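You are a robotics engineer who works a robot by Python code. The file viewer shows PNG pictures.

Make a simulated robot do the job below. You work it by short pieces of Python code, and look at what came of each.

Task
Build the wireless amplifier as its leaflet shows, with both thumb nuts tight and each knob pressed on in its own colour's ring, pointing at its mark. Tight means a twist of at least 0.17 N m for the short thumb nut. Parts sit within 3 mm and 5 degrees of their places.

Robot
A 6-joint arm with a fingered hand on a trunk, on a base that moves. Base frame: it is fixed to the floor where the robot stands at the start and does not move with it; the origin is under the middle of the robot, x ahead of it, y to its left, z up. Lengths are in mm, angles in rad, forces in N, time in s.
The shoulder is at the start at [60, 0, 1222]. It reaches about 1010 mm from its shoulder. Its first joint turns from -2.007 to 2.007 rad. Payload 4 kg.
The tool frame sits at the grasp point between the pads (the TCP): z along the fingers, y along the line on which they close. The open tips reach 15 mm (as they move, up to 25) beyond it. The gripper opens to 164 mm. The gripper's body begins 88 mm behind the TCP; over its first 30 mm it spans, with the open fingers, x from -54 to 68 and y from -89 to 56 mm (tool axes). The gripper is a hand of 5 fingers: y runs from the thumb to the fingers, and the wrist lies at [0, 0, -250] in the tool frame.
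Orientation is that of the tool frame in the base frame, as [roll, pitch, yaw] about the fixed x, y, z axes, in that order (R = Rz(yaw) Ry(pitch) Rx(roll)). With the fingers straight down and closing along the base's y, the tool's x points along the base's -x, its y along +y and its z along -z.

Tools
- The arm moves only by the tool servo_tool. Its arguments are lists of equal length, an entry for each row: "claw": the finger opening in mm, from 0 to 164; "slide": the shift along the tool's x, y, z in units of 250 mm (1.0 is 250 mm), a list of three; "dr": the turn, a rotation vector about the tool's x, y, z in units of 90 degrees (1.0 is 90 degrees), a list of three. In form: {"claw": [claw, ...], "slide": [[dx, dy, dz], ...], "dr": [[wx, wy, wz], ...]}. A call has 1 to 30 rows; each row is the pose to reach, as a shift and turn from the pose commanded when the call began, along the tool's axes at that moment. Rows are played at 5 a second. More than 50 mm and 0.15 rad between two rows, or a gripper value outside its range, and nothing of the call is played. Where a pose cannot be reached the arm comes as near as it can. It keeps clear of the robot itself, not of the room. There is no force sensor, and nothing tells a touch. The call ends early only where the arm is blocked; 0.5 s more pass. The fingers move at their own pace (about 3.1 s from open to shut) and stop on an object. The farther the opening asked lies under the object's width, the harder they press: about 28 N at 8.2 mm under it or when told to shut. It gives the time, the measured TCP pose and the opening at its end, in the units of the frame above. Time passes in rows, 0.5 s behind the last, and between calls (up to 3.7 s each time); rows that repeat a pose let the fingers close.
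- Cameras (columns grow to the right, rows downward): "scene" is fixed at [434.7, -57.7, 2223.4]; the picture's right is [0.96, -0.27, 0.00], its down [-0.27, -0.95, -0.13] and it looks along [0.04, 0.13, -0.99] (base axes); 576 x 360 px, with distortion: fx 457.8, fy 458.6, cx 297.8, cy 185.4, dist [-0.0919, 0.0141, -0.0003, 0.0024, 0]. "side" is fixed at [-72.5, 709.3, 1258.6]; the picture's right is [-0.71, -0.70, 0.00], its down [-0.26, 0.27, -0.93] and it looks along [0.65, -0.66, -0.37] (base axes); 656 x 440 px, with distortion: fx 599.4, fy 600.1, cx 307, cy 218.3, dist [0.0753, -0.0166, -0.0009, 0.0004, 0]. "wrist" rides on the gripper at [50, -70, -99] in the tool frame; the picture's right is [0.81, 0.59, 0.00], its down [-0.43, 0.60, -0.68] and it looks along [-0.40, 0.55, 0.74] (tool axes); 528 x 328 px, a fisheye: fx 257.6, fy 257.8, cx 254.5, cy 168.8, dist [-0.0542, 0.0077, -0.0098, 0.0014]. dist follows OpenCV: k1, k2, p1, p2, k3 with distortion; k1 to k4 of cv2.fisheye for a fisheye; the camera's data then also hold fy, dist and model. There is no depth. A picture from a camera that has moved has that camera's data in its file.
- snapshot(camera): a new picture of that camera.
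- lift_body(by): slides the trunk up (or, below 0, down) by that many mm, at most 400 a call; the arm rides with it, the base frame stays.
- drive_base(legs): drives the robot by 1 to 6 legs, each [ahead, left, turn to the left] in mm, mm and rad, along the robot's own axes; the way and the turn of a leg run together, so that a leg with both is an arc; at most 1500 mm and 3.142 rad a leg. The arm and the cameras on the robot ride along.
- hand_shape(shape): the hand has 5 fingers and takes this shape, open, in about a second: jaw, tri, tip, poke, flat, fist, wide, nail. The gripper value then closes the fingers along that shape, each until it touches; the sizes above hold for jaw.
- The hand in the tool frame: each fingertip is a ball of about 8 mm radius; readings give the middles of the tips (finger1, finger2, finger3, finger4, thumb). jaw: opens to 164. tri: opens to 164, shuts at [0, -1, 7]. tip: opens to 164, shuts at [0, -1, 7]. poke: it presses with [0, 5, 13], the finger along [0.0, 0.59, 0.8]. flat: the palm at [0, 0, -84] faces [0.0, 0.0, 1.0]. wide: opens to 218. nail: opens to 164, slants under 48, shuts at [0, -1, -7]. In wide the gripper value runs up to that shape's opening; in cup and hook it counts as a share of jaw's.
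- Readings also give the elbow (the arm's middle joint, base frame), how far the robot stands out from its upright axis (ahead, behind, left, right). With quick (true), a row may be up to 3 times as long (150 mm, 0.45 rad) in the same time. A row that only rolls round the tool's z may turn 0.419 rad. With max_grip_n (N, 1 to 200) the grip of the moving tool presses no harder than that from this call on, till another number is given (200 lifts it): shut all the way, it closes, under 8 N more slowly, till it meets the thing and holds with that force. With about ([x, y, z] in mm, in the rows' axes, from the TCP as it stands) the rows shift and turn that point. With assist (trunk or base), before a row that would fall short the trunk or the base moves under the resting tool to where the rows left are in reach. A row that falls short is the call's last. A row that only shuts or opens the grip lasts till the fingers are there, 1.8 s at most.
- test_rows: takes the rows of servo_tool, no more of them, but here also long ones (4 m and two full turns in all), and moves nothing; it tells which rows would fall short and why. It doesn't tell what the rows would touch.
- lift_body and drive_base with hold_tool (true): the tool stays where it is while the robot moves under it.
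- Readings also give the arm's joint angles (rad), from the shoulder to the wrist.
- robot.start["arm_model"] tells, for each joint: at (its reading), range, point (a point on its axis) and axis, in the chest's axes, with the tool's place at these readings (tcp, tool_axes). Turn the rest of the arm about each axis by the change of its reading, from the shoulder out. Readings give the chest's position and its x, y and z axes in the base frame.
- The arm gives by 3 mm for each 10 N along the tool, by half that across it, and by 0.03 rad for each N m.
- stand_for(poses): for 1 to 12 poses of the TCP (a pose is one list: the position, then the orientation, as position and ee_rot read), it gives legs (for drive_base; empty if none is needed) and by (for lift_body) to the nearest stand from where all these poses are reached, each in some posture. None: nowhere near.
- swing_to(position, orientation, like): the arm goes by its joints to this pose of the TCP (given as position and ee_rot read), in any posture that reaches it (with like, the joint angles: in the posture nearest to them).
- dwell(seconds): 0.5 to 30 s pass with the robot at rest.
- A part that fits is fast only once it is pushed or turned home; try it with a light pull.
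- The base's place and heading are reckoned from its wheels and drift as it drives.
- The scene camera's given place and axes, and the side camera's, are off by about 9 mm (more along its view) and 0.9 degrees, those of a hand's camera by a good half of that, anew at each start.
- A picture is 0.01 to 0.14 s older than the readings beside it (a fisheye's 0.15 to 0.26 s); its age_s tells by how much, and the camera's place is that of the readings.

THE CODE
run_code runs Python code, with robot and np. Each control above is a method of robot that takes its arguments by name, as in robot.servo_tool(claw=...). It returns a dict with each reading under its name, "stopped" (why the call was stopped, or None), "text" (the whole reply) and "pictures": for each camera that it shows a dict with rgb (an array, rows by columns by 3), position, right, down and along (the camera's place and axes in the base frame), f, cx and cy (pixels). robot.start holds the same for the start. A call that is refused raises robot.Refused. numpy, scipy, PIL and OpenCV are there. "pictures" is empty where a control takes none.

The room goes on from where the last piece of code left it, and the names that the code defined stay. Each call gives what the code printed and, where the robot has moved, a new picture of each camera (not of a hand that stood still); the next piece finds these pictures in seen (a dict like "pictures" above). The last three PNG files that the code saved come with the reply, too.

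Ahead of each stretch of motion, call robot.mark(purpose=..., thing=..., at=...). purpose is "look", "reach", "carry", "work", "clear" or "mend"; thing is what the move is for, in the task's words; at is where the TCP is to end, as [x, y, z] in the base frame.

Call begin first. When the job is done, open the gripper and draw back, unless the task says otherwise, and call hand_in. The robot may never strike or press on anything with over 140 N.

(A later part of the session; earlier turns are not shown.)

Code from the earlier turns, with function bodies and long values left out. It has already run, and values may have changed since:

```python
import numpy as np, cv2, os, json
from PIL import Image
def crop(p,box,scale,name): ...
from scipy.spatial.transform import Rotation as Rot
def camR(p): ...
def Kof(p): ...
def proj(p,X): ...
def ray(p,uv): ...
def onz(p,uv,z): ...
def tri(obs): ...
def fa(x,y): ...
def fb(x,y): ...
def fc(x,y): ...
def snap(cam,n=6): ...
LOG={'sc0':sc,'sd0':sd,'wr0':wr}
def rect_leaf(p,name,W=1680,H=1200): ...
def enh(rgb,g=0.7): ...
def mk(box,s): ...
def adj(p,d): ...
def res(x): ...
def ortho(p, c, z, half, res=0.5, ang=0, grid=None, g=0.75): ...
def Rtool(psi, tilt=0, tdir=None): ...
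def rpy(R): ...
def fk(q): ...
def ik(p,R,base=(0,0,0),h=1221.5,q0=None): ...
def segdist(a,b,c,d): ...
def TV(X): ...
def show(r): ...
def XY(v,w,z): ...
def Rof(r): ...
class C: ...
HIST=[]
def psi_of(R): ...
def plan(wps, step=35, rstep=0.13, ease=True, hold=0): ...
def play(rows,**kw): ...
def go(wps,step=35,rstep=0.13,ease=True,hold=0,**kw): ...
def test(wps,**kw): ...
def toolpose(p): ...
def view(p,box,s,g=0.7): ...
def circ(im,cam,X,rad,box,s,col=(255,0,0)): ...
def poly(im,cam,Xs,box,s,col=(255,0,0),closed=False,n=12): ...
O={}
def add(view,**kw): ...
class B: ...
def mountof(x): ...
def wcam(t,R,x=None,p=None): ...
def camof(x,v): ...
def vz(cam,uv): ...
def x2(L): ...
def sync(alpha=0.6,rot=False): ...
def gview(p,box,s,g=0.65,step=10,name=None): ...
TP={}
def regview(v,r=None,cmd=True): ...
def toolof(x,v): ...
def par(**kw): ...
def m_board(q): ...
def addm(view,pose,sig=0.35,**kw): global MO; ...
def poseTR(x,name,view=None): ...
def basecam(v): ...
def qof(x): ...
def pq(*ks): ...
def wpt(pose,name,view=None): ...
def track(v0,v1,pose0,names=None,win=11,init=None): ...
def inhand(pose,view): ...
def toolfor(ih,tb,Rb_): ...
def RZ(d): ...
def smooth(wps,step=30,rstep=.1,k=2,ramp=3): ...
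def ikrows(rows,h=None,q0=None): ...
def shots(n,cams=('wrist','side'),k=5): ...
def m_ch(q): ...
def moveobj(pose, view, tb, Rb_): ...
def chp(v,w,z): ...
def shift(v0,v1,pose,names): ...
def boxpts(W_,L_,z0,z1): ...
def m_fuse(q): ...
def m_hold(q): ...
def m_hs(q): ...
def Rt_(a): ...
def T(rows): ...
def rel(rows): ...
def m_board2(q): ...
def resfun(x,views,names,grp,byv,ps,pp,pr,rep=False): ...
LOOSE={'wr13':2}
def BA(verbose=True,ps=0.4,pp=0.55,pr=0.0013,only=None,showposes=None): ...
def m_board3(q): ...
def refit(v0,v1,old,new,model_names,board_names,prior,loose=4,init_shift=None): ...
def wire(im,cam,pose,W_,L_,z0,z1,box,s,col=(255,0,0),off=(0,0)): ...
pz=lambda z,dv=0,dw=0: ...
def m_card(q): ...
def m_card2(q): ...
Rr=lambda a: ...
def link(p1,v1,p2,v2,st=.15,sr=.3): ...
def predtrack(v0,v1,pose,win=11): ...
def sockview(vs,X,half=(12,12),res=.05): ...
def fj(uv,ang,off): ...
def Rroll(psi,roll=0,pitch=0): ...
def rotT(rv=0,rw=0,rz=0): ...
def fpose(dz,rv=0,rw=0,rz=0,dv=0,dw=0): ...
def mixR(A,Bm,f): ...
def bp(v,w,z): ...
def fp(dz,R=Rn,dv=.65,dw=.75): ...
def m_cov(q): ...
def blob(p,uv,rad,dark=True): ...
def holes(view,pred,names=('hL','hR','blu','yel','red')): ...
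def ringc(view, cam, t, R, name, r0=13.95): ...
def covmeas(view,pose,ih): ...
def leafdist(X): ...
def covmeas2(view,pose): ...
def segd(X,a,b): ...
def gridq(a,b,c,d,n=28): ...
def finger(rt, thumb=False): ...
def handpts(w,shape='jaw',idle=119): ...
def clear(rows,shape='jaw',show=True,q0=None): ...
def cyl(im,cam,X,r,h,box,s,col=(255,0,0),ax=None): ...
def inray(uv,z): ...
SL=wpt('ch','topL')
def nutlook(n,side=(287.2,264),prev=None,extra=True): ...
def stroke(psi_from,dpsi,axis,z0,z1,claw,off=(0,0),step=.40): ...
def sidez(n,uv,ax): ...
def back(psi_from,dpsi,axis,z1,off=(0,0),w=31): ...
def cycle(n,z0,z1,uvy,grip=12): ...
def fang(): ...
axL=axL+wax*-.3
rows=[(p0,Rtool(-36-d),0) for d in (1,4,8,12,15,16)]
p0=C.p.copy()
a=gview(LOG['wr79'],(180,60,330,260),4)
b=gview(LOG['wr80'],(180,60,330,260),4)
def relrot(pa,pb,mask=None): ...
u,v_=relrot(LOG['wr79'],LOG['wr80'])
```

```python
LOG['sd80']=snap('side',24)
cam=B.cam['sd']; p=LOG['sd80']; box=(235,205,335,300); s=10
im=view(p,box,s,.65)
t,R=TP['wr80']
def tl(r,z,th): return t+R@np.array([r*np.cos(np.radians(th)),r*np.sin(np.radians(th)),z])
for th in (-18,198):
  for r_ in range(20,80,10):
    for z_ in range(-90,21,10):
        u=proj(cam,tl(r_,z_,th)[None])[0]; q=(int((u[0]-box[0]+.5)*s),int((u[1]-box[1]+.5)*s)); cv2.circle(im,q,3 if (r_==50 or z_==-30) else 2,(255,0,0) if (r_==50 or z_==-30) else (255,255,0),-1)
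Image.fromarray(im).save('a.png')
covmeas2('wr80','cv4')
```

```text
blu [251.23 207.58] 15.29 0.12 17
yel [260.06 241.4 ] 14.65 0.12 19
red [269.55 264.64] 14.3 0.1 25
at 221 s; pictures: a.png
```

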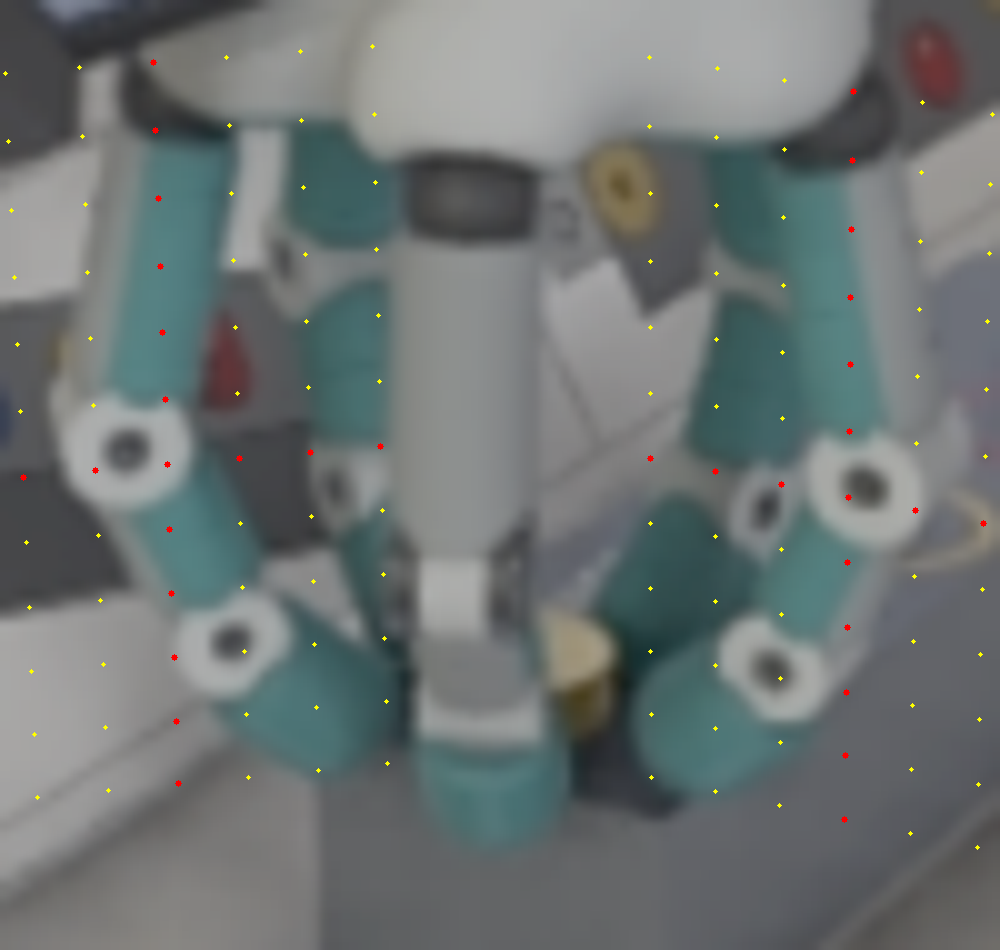

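```python
last=None
for h in HIST:
    r=h[3]; key=(r.get('shape'),round(r['width']/8))
    if key!=last: print(r['t'],r.get('shape'),h[2],r['width'],np.round(r['fingertips']).astype(int).tolist())
    last=key
print({k:TV(v)[0].round(1) for k,v in B.P.items() if k in('nutF','kY','kB','kR')})
print({k:O[k] for k in('nutF','kY','kB','kR')})
gview(LOG['wr80'],(195,220,255,300),10,name='a.png')
gview(LOG['sd80'],(340,210,440,300),10,name='b.png')
```

```text
8.2 jaw 40.0 39.8 [[21, -6, 3], [11, 17, 3], [-12, 17, 2], [-21, -7, 3], [0, -22, 3]]
14.4 tri 34.0 33.4 [[113, -37, -11], [14, 20, 7], [-14, 20, 6], [-113, -37, -11], [1, -25, 7]]
17.5 tri 0.0 0.3 [[105, -34, -4], [5, 8, 7], [-4, 5, 7], [-105, -35, -3], [1, -7, 5]]
36.5 tri 26.0 26.0 [[112, -36, -10], [13, 17, 7], [-12, 18, 6], [-113, -36, -10], [0, -21, 7]]
37.9 tri 32.0 31.0 [[110, -37, -8], [14, 19, 7], [-15, 19, 6], [-112, -37, -11], [-1, -24, 7]]
39.9 tri 40.0 39.6 [[110, -37, -8], [16, 23, 6], [-16, 22, 6], [-112, -37, -11], [1, -28, 7]]
42.9 tri 0.0 20.9 [[101, -33, -1], [8, 14, 6], [-9, 16, 5], [-100, -34, 1], [-1, -17, 6]]
50.8 tri 0.0 19.7 [[100, -33, 0], [10, 13, 7], [-11, 14, 6], [-89, -29, 5], [0, -18, 8]]
52.7 tri 0.0 20.6 [[100, -33, 0], [10, 13, 6], [-11, 14, 6], [-89, -29, 5], [0, -18, 8]]
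55.7 tri 31.0 32.1 [[100, -33, 0], [11, 16, 6], [-9, 19, 4], [-89, -29, 5], [0, -24, 6]]
58.5 tri 4.0 3.7 [[112, -37, -9], [8, 9, 7], [-7, 8, 7], [-113, -36, -11], [1, -9, 7]]
60.4 tri 4.0 5.2 [[112, -37, -10], [6, 6, 6], [-7, 7, 6], [-113, -36, -11], [0, -10, 6]]
61.5 tri 4.0 3.8 [[112, -37, -10], [8, 6, 6], [-6, 6, 6], [-113, -36, -11], [0, -10, 6]]
64.2 tri 36.0 35.7 [[112, -37, -10], [15, 21, 6], [-15, 22, 6], [-113, -36, -11], [0, -26, 6]]
71.6 tri 24.0 24.9 [[114, -37, -11], [12, 16, 6], [-12, 16, 6], [-111, -36, -9], [0, -20, 6]]
74.8 tri 0.0 11.1 [[102, -34, -2], [6, 7, 5], [-5, 7, 5], [-102, -33, 0], [1, -9, 4]]
89.8 tri 20 20.2 [[113, -36, -10], [10, 14, 5], [-10, 15, 7], [-109, -36, -8], [0, -18, 6]]
98.5 tri 0 3.2 [[98, -32, 1], [6, 8, 6], [-6, 9, 6], [-99, -32, 0], [0, -8, 6]]
103.6 tri 15 14.2 [[108, -34, -6], [10, 12, 7], [-8, 11, 6], [-112, -37, -11], [0, -16, 7]]
105.3 tri 0 1.7 [[100, -33, -1], [6, 8, 8], [-6, 8, 7], [-100, -32, -2], [1, -8, 6]]
117.4 tri 14 13.8 [[106, -34, -5], [9, 12, 6], [-9, 12, 7], [-105, -34, -4], [0, -15, 6]]
119.5 tri 2 0.1 [[109, -35, -7], [6, 8, 8], [-6, 8, 11], [-104, -34, -4], [0, -2, 4]]
123.6 tri 86.0 86.0 [[112, -36, -11], [30, 41, 6], [-30, 40, 6], [-112, -38, -10], [0, -51, 7]]
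126.3 tri 0 61.7 [[106, -34, -6], [21, 30, 6], [-21, 31, 6], [-107, -33, -5], [0, -38, 6]]
137.0 tri 110 99.5 [[111, -36, -10], [34, 46, 6], [-34, 46, 7], [-111, -36, -10], [0, -58, 7]]
142.2 jaw 40 38.5 [[26, -8, 7], [17, 24, 7], [-16, 23, 7], [-26, -9, 7], [0, -28, 7]]
144.5 jaw 0 18.5 [[16, -6, 6], [10, 15, 7], [-11, 15, 7], [-16, -6, 6], [0, -16, 7]]
163.3 jaw 0 20.4 [[17, -7, 6], [10, 15, 7], [-10, 14, 6], [-17, -6, 7], [0, -18, 6]]
166.8 jaw 0 20.0 [[17, -7, 6], [10, 15, 7], [-10, 14, 6], [-16, -4, 6], [0, -18, 6]]
182.2 jaw 0 21.1 [[17, -6, 6], [10, 14, 6], [-10, 15, 6], [-16, -4, 6], [0, -17, 6]]
195.3 jaw 0 19.1 [[13, -2, 3], [14, 7, 4], [2, 20, 4], [-8, -13, 3], [1, -13, 5]]
198.6 jaw 34 34.4 [[23, -8, 6], [15, 19, 8], [-15, 20, 7], [-24, -8, 7], [0, -25, 6]]
215.7 jaw 0 19.7 [[17, -5, 6], [10, 15, 7], [-10, 14, 7], [-17, -6, 7], [0, -17, 7]]
220.4 jaw 36 36.8 [[25, -8, 7], [16, 21, 6], [-16, 21, 6], [-25, -8, 7], [0, -27, 6]]
{'nutF': array([442.9, -89.4, 811.8]), 'kY': array([ 435.3, -217.8,  815.1]), 'kB': array([ 446.5, -290.4,  814.7]), 'kR': array([ 844.3, -291.1,  811.9])}
{'nutF': {'sd': array([370.56, 270.31]), 'sc': array([295.04, 226.32]), 'wr0': array([305.2, 146.8]), 'wr2': array([354.  ,  79.33]), 'wr9': array([158.86,  91.  ]), 'wr10': array([143.57,  98.29]), 'wr14': array([153.95, 101.95]), 'wr34': array([100.44,  83.56]), 'wr37': array([101.53,  82.11]), 'wr45': array([167.43,  17.09]), 'wr46': array([157.73,  19.84]), 'wr47': array([153.61,  21.53]), 'wr55': array([142.27,  67.16]), 'wr60': array([135.38,  91.95]), 'wr64': array([437.2 , 102.15])}, 'kY': {'sd': array([405.54, 241.38]), 'sc': array([314. , 263.8]), 'wr0': array([262.6, 111. ]), 'wr2': array([323.  ,  43.33])}, 'kB': {'sd': array([414.29, 226.38]), 'sc': array([329.2, 282.6]),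 'wr0': array([228.8,  93.2]), 'wr2': array([297.,  26.])}, 'kR': {'wr3': array([178.22,  97.56]), 'wr2': array([197.33, 135.67]), 'wr0': array([145.6, 199.6]), 'sc': array([438.82, 216.36]), 'wr4': array([202.25, 113.35])}}
at 221 s; pictures: a.png, b.png
```

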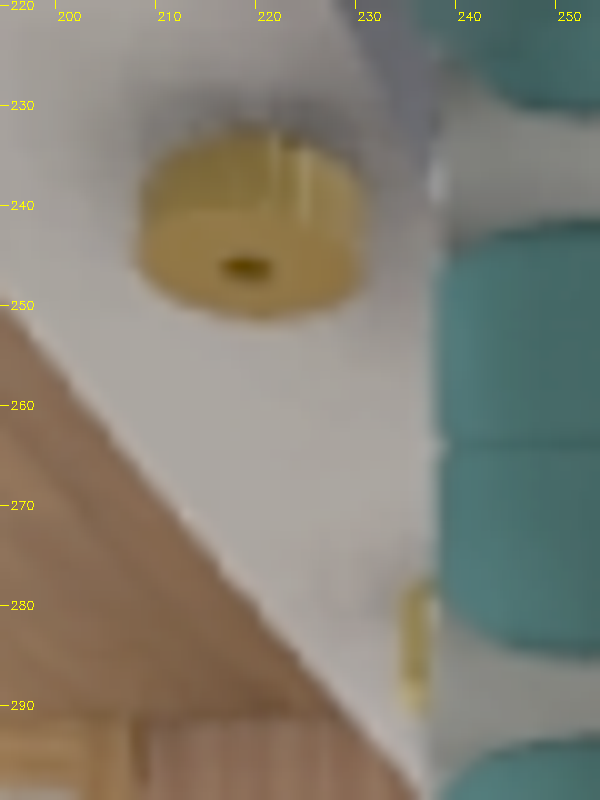

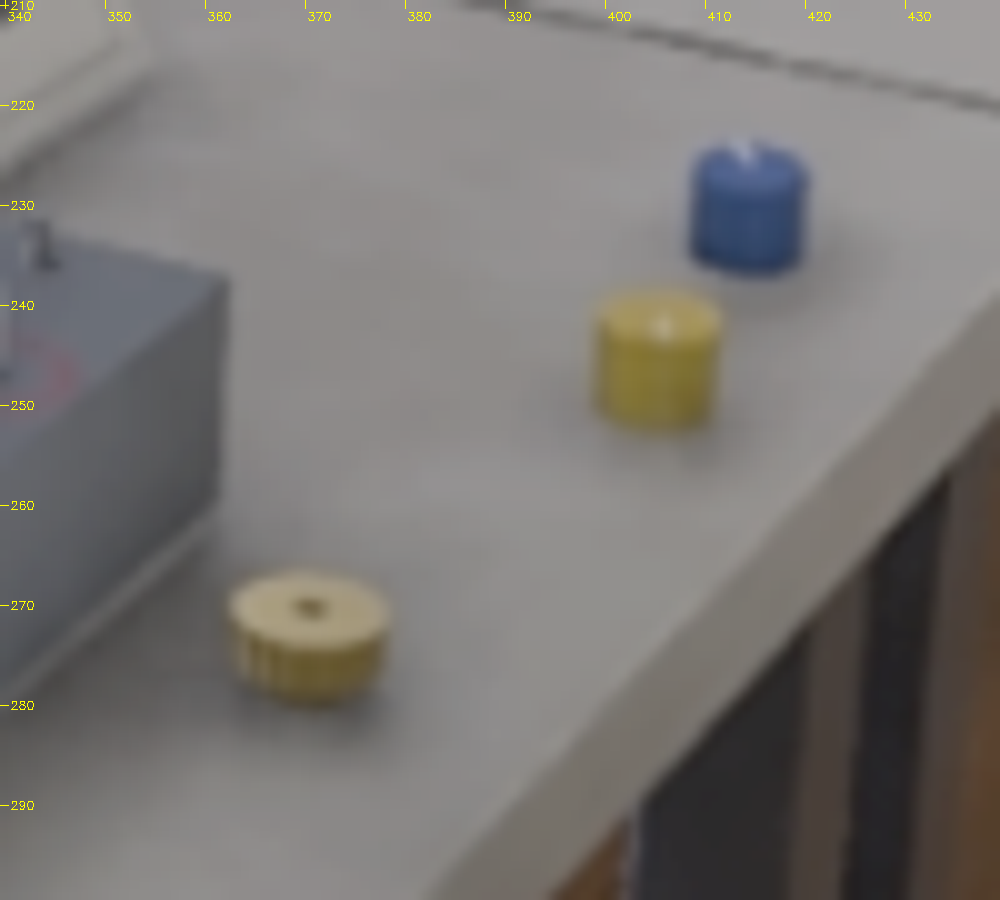

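```python
NF=np.array([442.9,-89.4]); uR=np.array([np.cos(np.radians(36)),np.sin(np.radians(36))])
c0=NF+(23.5-75)*uR; print(c0)
wps=[(XY(509,53,886),Rtool(-48),44),(XY(480,10,900),Rtool(-15),75),(XY(425,-80,893),Rtool(50),120),(XY(403,-116,868),Rtool(80),134),(XY(*c0,842),Rtool(85.75),134)]
rows=smooth(wps,step=30,rstep=.14)
rows.append(rows[-1])
print(len(rows),T(rows)); print(clear(rows,'jaw',False))
for p_,R_,w_ in rows: print(TV(p_)[0].round(0),round(psi_of(R_)),round(w_))
```

```text
[ 401.24 -119.67]
22 every row is in reach
71.5448678075763
[509.  53. 868.] -51 38
[508.  52. 880.] -48 43
[504.  46. 888.] -43 49
[498.  36. 892.] -35 56
[491.  26. 895.] -27 64
[484.  16. 898.] -19 71
[477.   5. 899.] -11 78
[470.  -6. 899.] -4 83
[464. -17. 898.] 4 88
[457. -28. 897.] 12 94
[450. -39. 896.] 20 99
[444. -50. 895.] 28 105
[437. -60. 895.] 36 110
[430. -71. 894.] 44 116
[424. -82. 891.] 52 121
[418. -91. 885.] 59 124
[ 412. -101.  879.] 67 128
[ 407. -110.  872.] 75 132
[ 403. -116.  861.] 81 134
[ 402. -119.  849.] 84 134
[ 401. -120.  842.] 86 134
[ 401. -120.  842.] 86 134
at 221 s; pictures: scene, wrist, side
```

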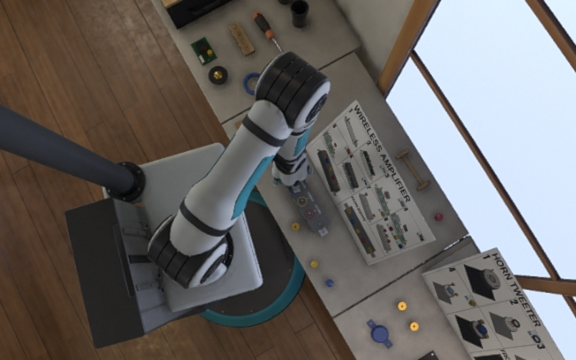

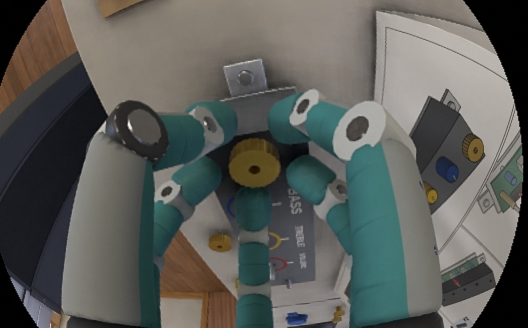

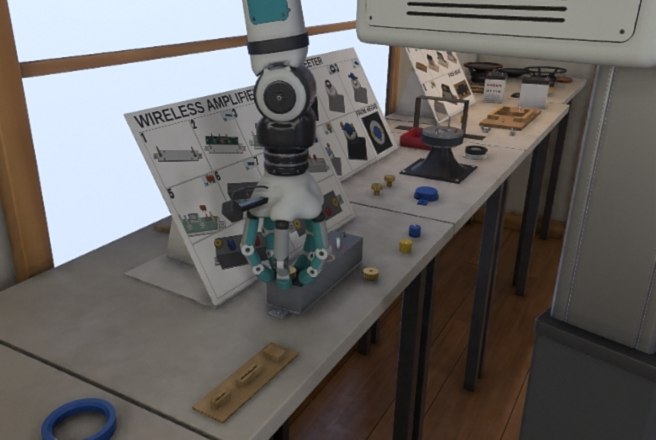

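```python
robot.mark(purpose='reach',thing='right thumb nut',at=list(XY(*c0,842)))
r=play(rows[:-1],max_grip_n=12); fang()
shots(81,k=10)
Image.fromarray(cv2.resize(LOG['wr81']['rgb'],None,fx=2.5,fy=2.5,interpolation=cv2.INTER_CUBIC)).save('a.png')
gview(LOG['sd81'],(260,200,440,320),7,name='b.png')
```

```text
t 225.2 cmd [ 401.24 -119.67  842.  ] psi 85.8 | err [ 0.49  0.68 -0.3 ] rot [0.12 0.08 0.09] w 133.0 q [0.113, 1.189, 0.0, 2.457, -0.003, -0.503, -1.611] chest z 1369.0
ang [ 0.1 -0.4  0.4  0.2  0. ] mean 0.1 r [75.  75.2 73.9 75.4 75. ] z [7.2 7.6 7.4 7.9 7.1]
at 225 s; pictures: scene, wrist, side, a.png, b.png
```

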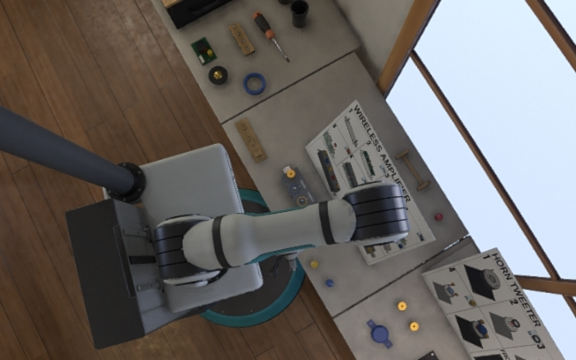

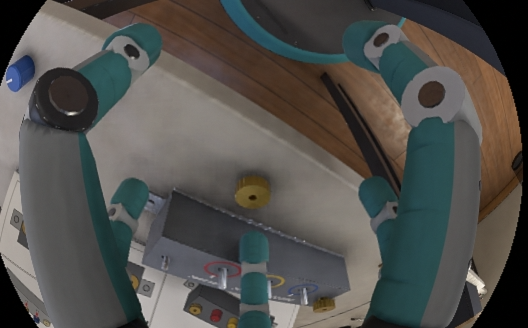

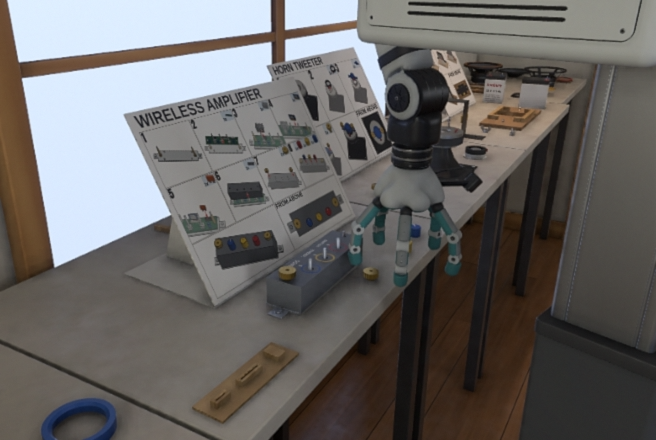

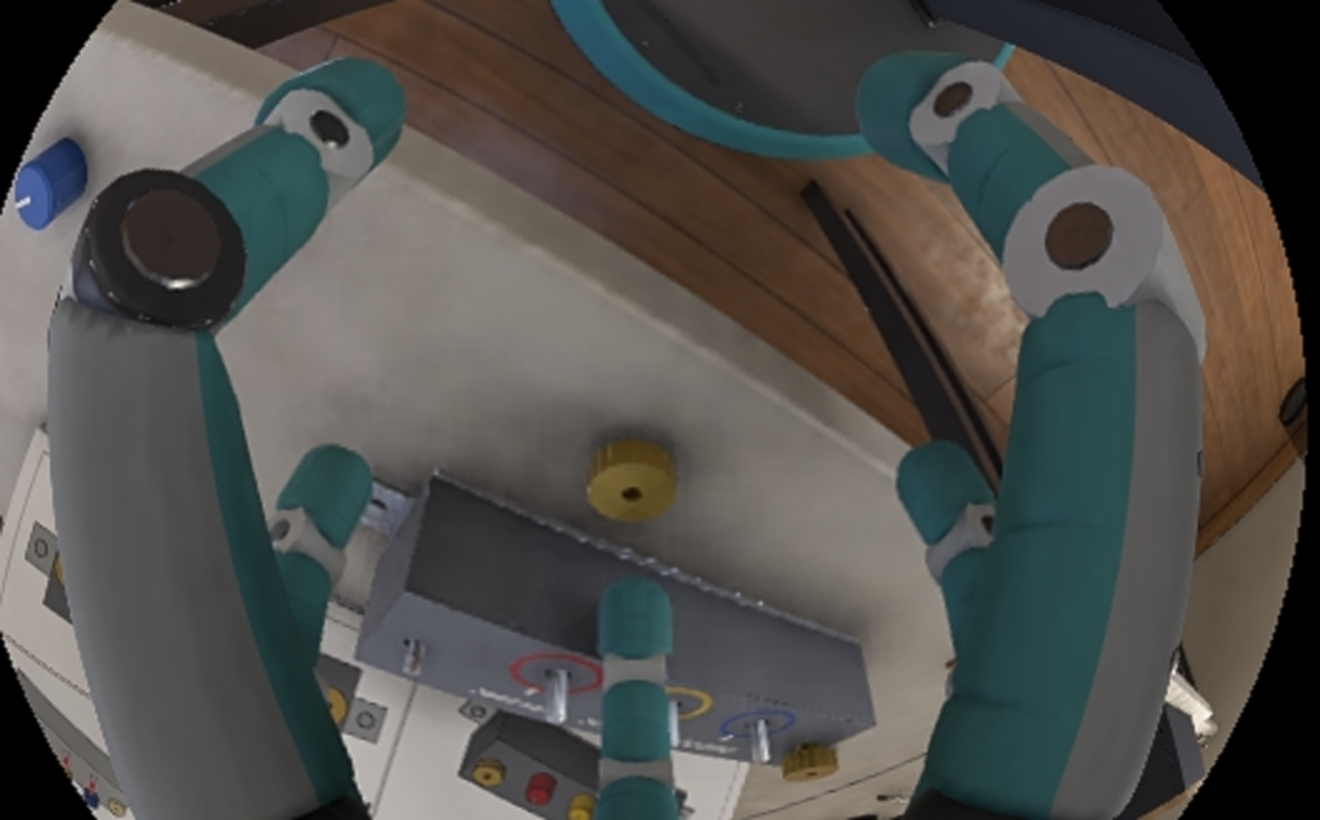

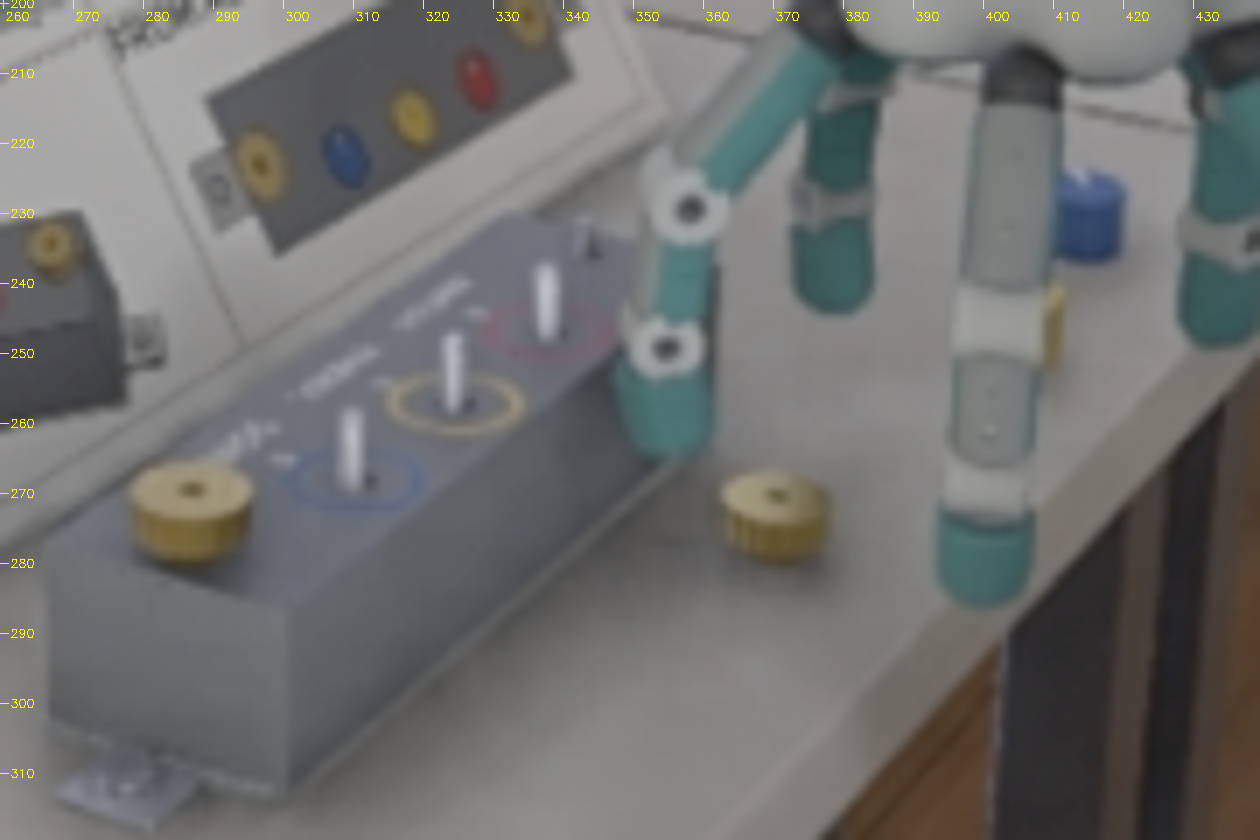

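```python
LOG['wr81']=snap('wrist',24); regview('wr81',C.last)
cam=wcam(*TP['wr81']); p=LOG['wr81']
u,_=blob(p,(252.3,197.3),6); print(u,TV(onz(cam,u,811.8)))
print('edge',TV(onz(cam,[(170,72),(240,106),(300,145),(345,180)],798.8)))
print('wall top',TV(onz(cam,[(163,237),(349,290)],843.6)))
a=gview(p,(295,280,355,325),16,.6); Image.fromarray(a).save('a.png')
b=gview(p,(150,235,290,310),9,.6); Image.fromarray(b).save('b.png')
```

```text
[252.39 197.32] [[443.21 -89.1  811.8 ]]
edge [[ 398.45 -177.26  798.8 ]
 [ 395.26 -132.2   798.8 ]
 [ 396.13  -84.85  798.8 ]
 [ 399.52  -33.53  798.8 ]]
wall top [[ 482.12 -134.59  843.6 ]
 [ 481.99   66.92  843.6 ]]
at 225 s; pictures: a.png, b.png
```

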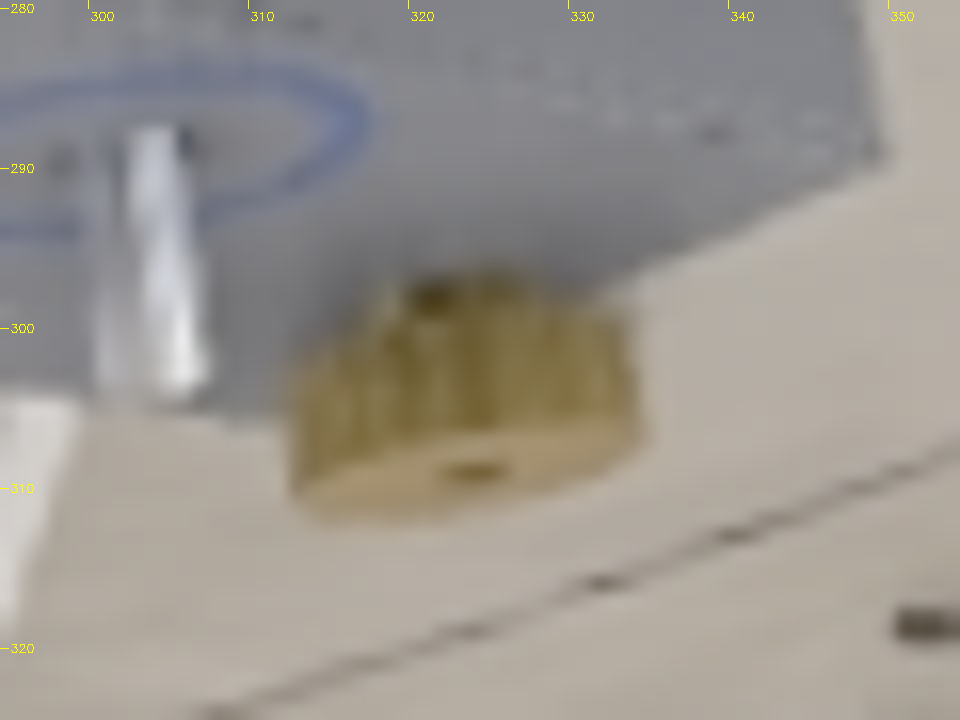

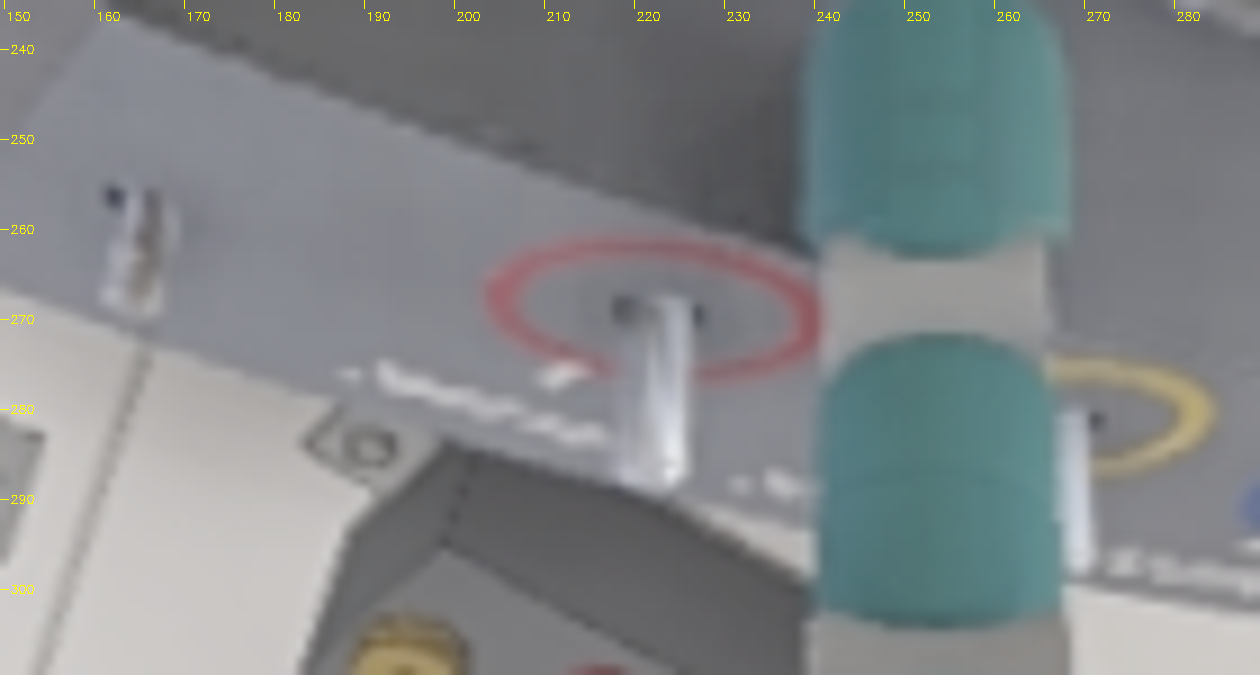

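```python
v='wr81'; covmeas2(v,'cv4'); add(v,nutF=u); LOOSE[v]=2
BA(verbose=[v],showposes=[],only=[v]); cam=B.cam[v]
t,R=toolof(B.x,v); print(TV(t),psi_of(R))
box=(305,285,345,320); s=26
im=view(p,box,s,.6)
h=np.array([324.3,308.95]); d=ray(cam,h)[0]; o=np.array(cam['position']); k=((SL-o)[:2]@d[:2])/(d[:2]@d[:2]); X=o+k*d; print('nut top',TV(X))
cyl(im,cam,X,12.35,9,box,s); cyl(im,cam,np.array([X[0],X[1],843.6]),6.5,0,box,s,(0,255,255)); 
Image.fromarray(im).save('a.png')
print('rings z check'); 
for k_ in('blu','yel','red'):
    t_,R_=poseTR(B.x,'cv4'); print(k_,TV(wpt('cv4',k_)))
```

```text
blu [302.65 289.41] 13.83 0.29 49
yel [265.91 281.72] 14.37 0.09 23
red [222.41 269.54] 13.73 0.11 49
wr81 cv4 rms 0.05 {} d [ 0.19  0.   -0.65] [-0.01  0.04 -0.03]
[[ 401.56 -118.77  841.06]] 85.82324522009506
nut top [[510.05  54.03 857.4 ]]
rings z check
blu [[497.81   8.97 843.69]]
yel [[497.78 -35.22 843.66]]
red [[497.75 -79.4  843.62]]
at 225 s; pictures: a.png
```

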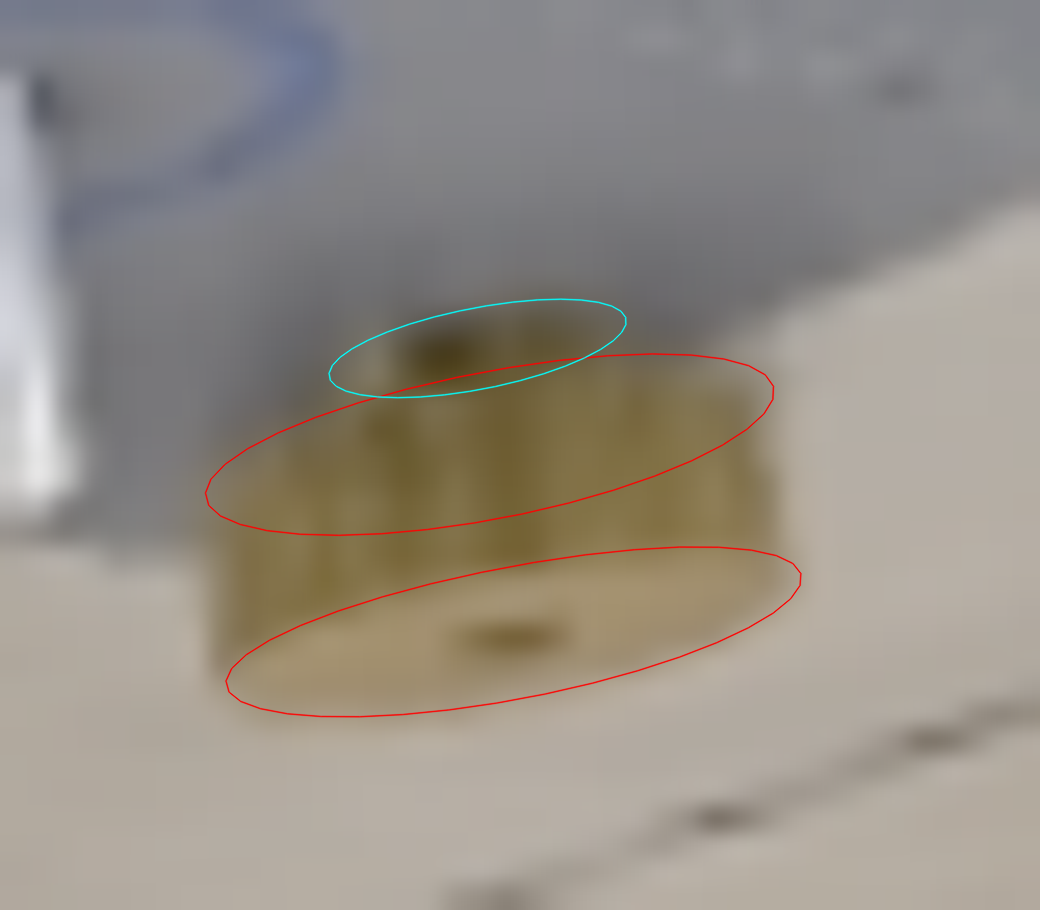

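```python
off=np.array([-.3,-.7]); c1=NF-21*uR
R=C.R.copy()
rows=[(XY(*(c0+off),z),R,134) for z in (836,827,820,817.5)]
N=12
for i in range(1,N+1):
    s=i/N; sc_=min(1,s)**1.15
    rows.append((XY(*(c0+off+(c1-c0)*sc_),817.5-1.2*s**3),R,134-(134-30)*s))
rows+= [(rows[-1][0],R,0)]*2
robot.mark(purpose='reach',thing='right thumb nut',at=list(rows[-1][0]))
r=play(rows,max_grip_n=12); fang()
shots(82,k=12)
gview(LOG['wr82'],(170,90,340,260),6,name='a.png')
gview(LOG['sd82'],(330,210,450,320),8,name='b.png')
```

```text
t 229.5 cmd [ 425.61 -102.44  816.3 ] psi 85.8 | err [-0.61 -0.11  0.2 ] rot [ 0.06  0.1  -0.02] w 31.1 q [-0.005, 1.246, 0.0, 2.365, -0.003, -0.468, -1.491] chest z 1369.0
ang [-5.   1.6 -0.6 -0.9  0.6] mean -0.8 r [16.4 17.7 17.4 17.7 18.5] z [2.8 2.7 3.7 3.5 2.8]
at 230 s; pictures: scene, wrist, side, a.png, b.png
```

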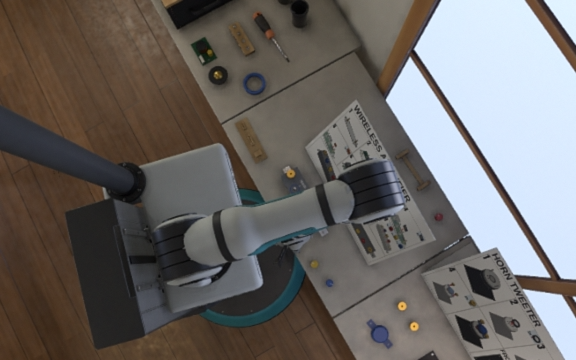

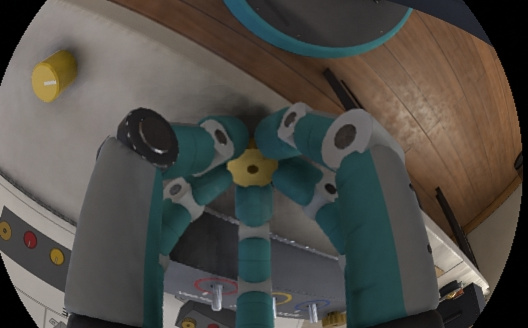

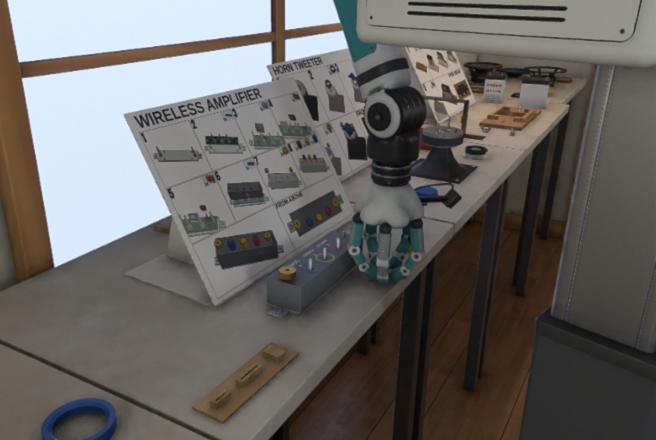

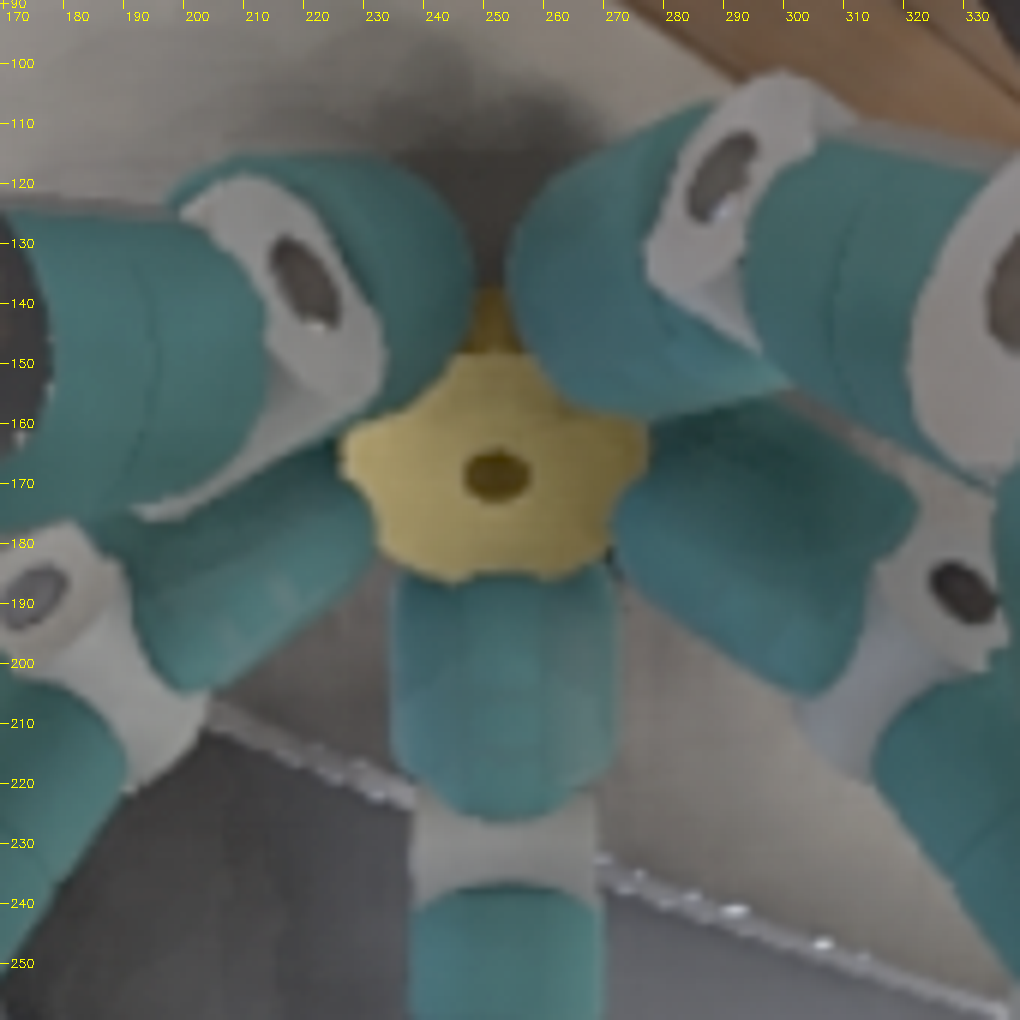

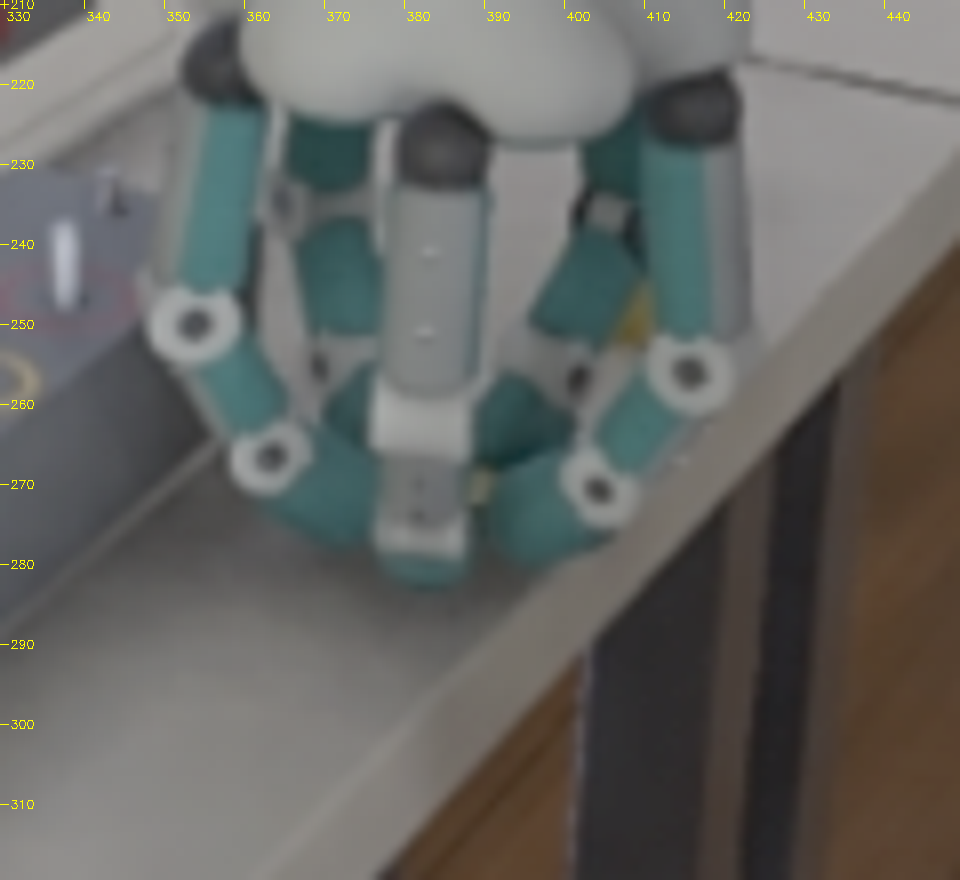

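```python
SR=XY(510.1,-122.7,853.2)
robot.mark(purpose='carry',thing='right thumb nut',at=list(XY(510,-123,880)))
p0=C.p.copy(); R=C.R.copy()
r=play([(p0+[0,0,dz],R,0) for dz in (3,8,11)]); fang()
shots(83,k=12)
a=gview(LOG['wr82'],(200,110,310,220),6); b=gview(LOG['wr83'],(200,110,310,220),6)
Image.fromarray(np.hstack([a,b])).save('a.png')
print(blob(LOG['wr82'],(252.3,168.8),10),blob(LOG['wr83'],(252.3,168.8),10),blob(LOG['wr77'],(252.3,168.8),10))
```

```text
t 230.6 cmd [ 425.61 -102.44  827.3 ] psi 85.8 | err [-0.73 -0.19 -0.6 ] rot [ 0.06  0.1  -0.02] w 30.7 q [-0.009, 1.213, 0.0, 2.391, -0.003, -0.461, -1.487] chest z 1369.0
ang [-3.2  1.6 -0.6 -0.9  0.6] mean -0.5 r [18.2 17.7 17.4 17.7 18.5] z [3.8 2.7 3.7 3.5 2.8]
(array([252.58, 168.77]), np.float64(5.043883380125141)) (array([252.42, 169.34]), np.float64(4.9235083025427935)) (array([252.54, 169.94]), np.float64(5.800501382492922))
at 231 s; pictures: scene, wrist, side, a.png
```

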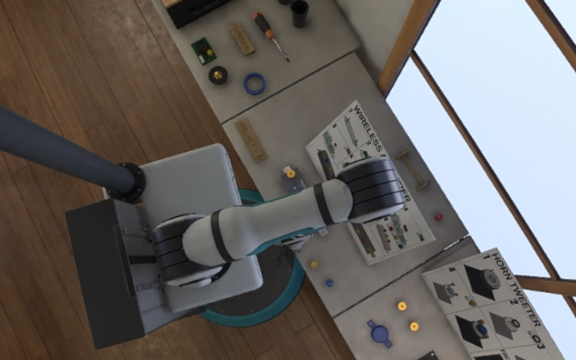

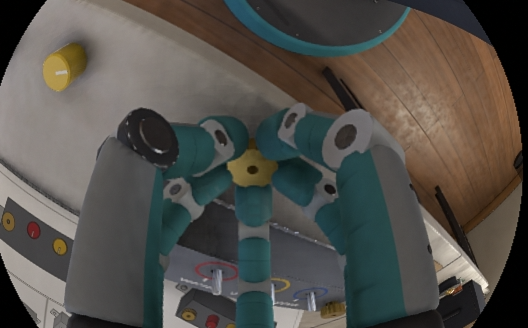

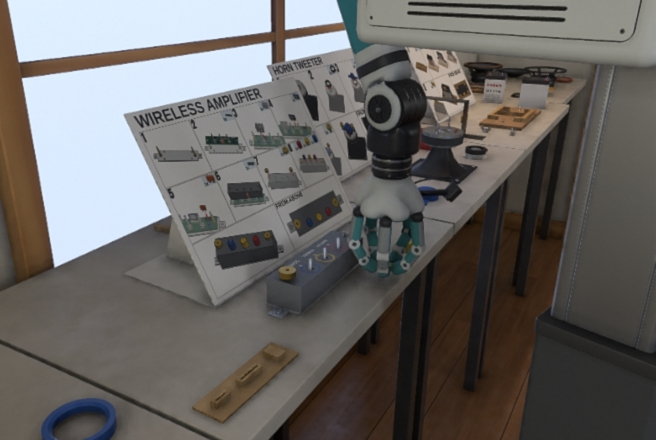

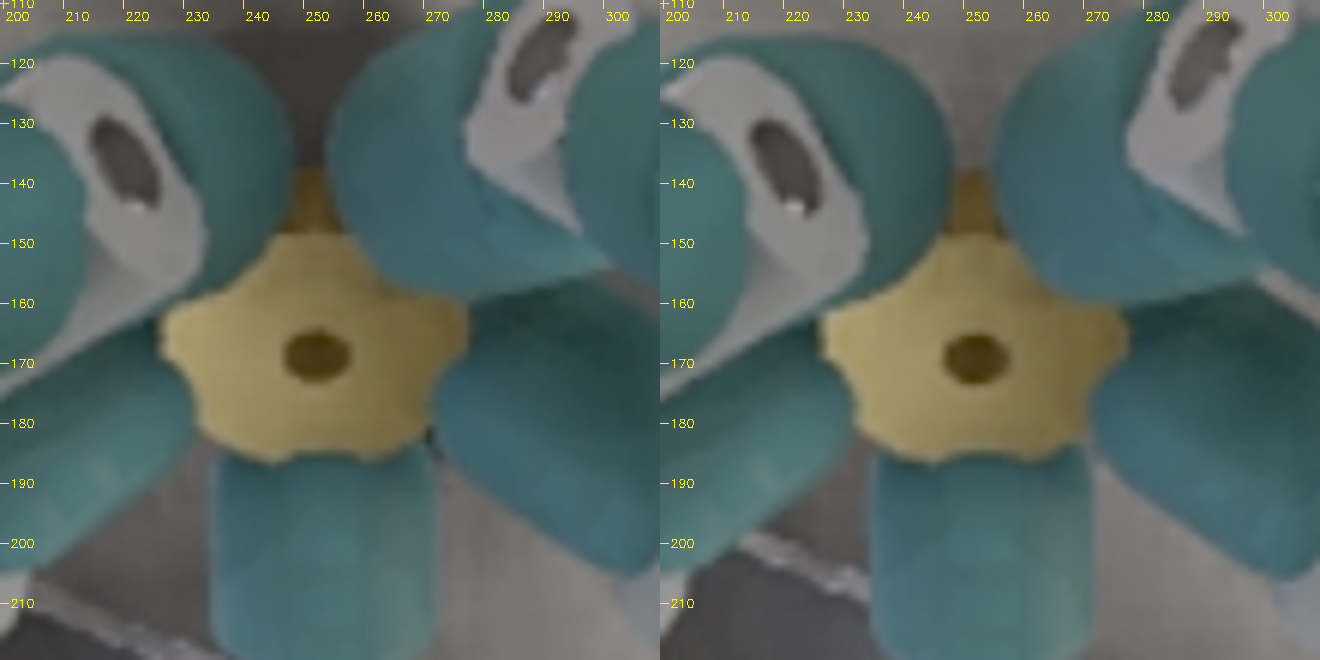

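```python
wps=[(XY(427,-103.5,852),Rtool(92),0),(XY(450,-110,879),Rtool(114),0),(XY(490,-119,884),Rtool(146),0),(XY(510,-123.2,876),Rtool(167),0)]
rows=smooth(wps,step=25,rstep=.14)
print(len(rows),T(rows),clear(rows,'jaw',False))
robot.mark(purpose='carry',thing='right thumb nut',at=list(rows[-1][0]))
r=play(rows); fang()
shots(84,k=16)
gview(LOG['wr84'],(120,60,400,300),4,name='a.png')
gview(LOG['sd84'],(290,180,390,270),10,name='b.png')
```

```text
14 every row is in reach 70.07883934278648
t 234.0 cmd [ 510.  -123.2  876. ] psi 167.0 | err [ 1.16 -0.03  0.5 ] rot [ 0.07  0.   -0.13] w 30.7 q [-0.003, 0.986, 0.0, 2.327, -0.017, -0.173, -2.892] chest z 1369.0
ang [2.  1.6 3.5 0.3 0.6] mean 1.6 r [17.4 17.7 17.6 17.5 18.5] z [3.5 2.7 3.8 4.2 2.8]
at 234 s; pictures: scene, wrist, side, a.png, b.png
```

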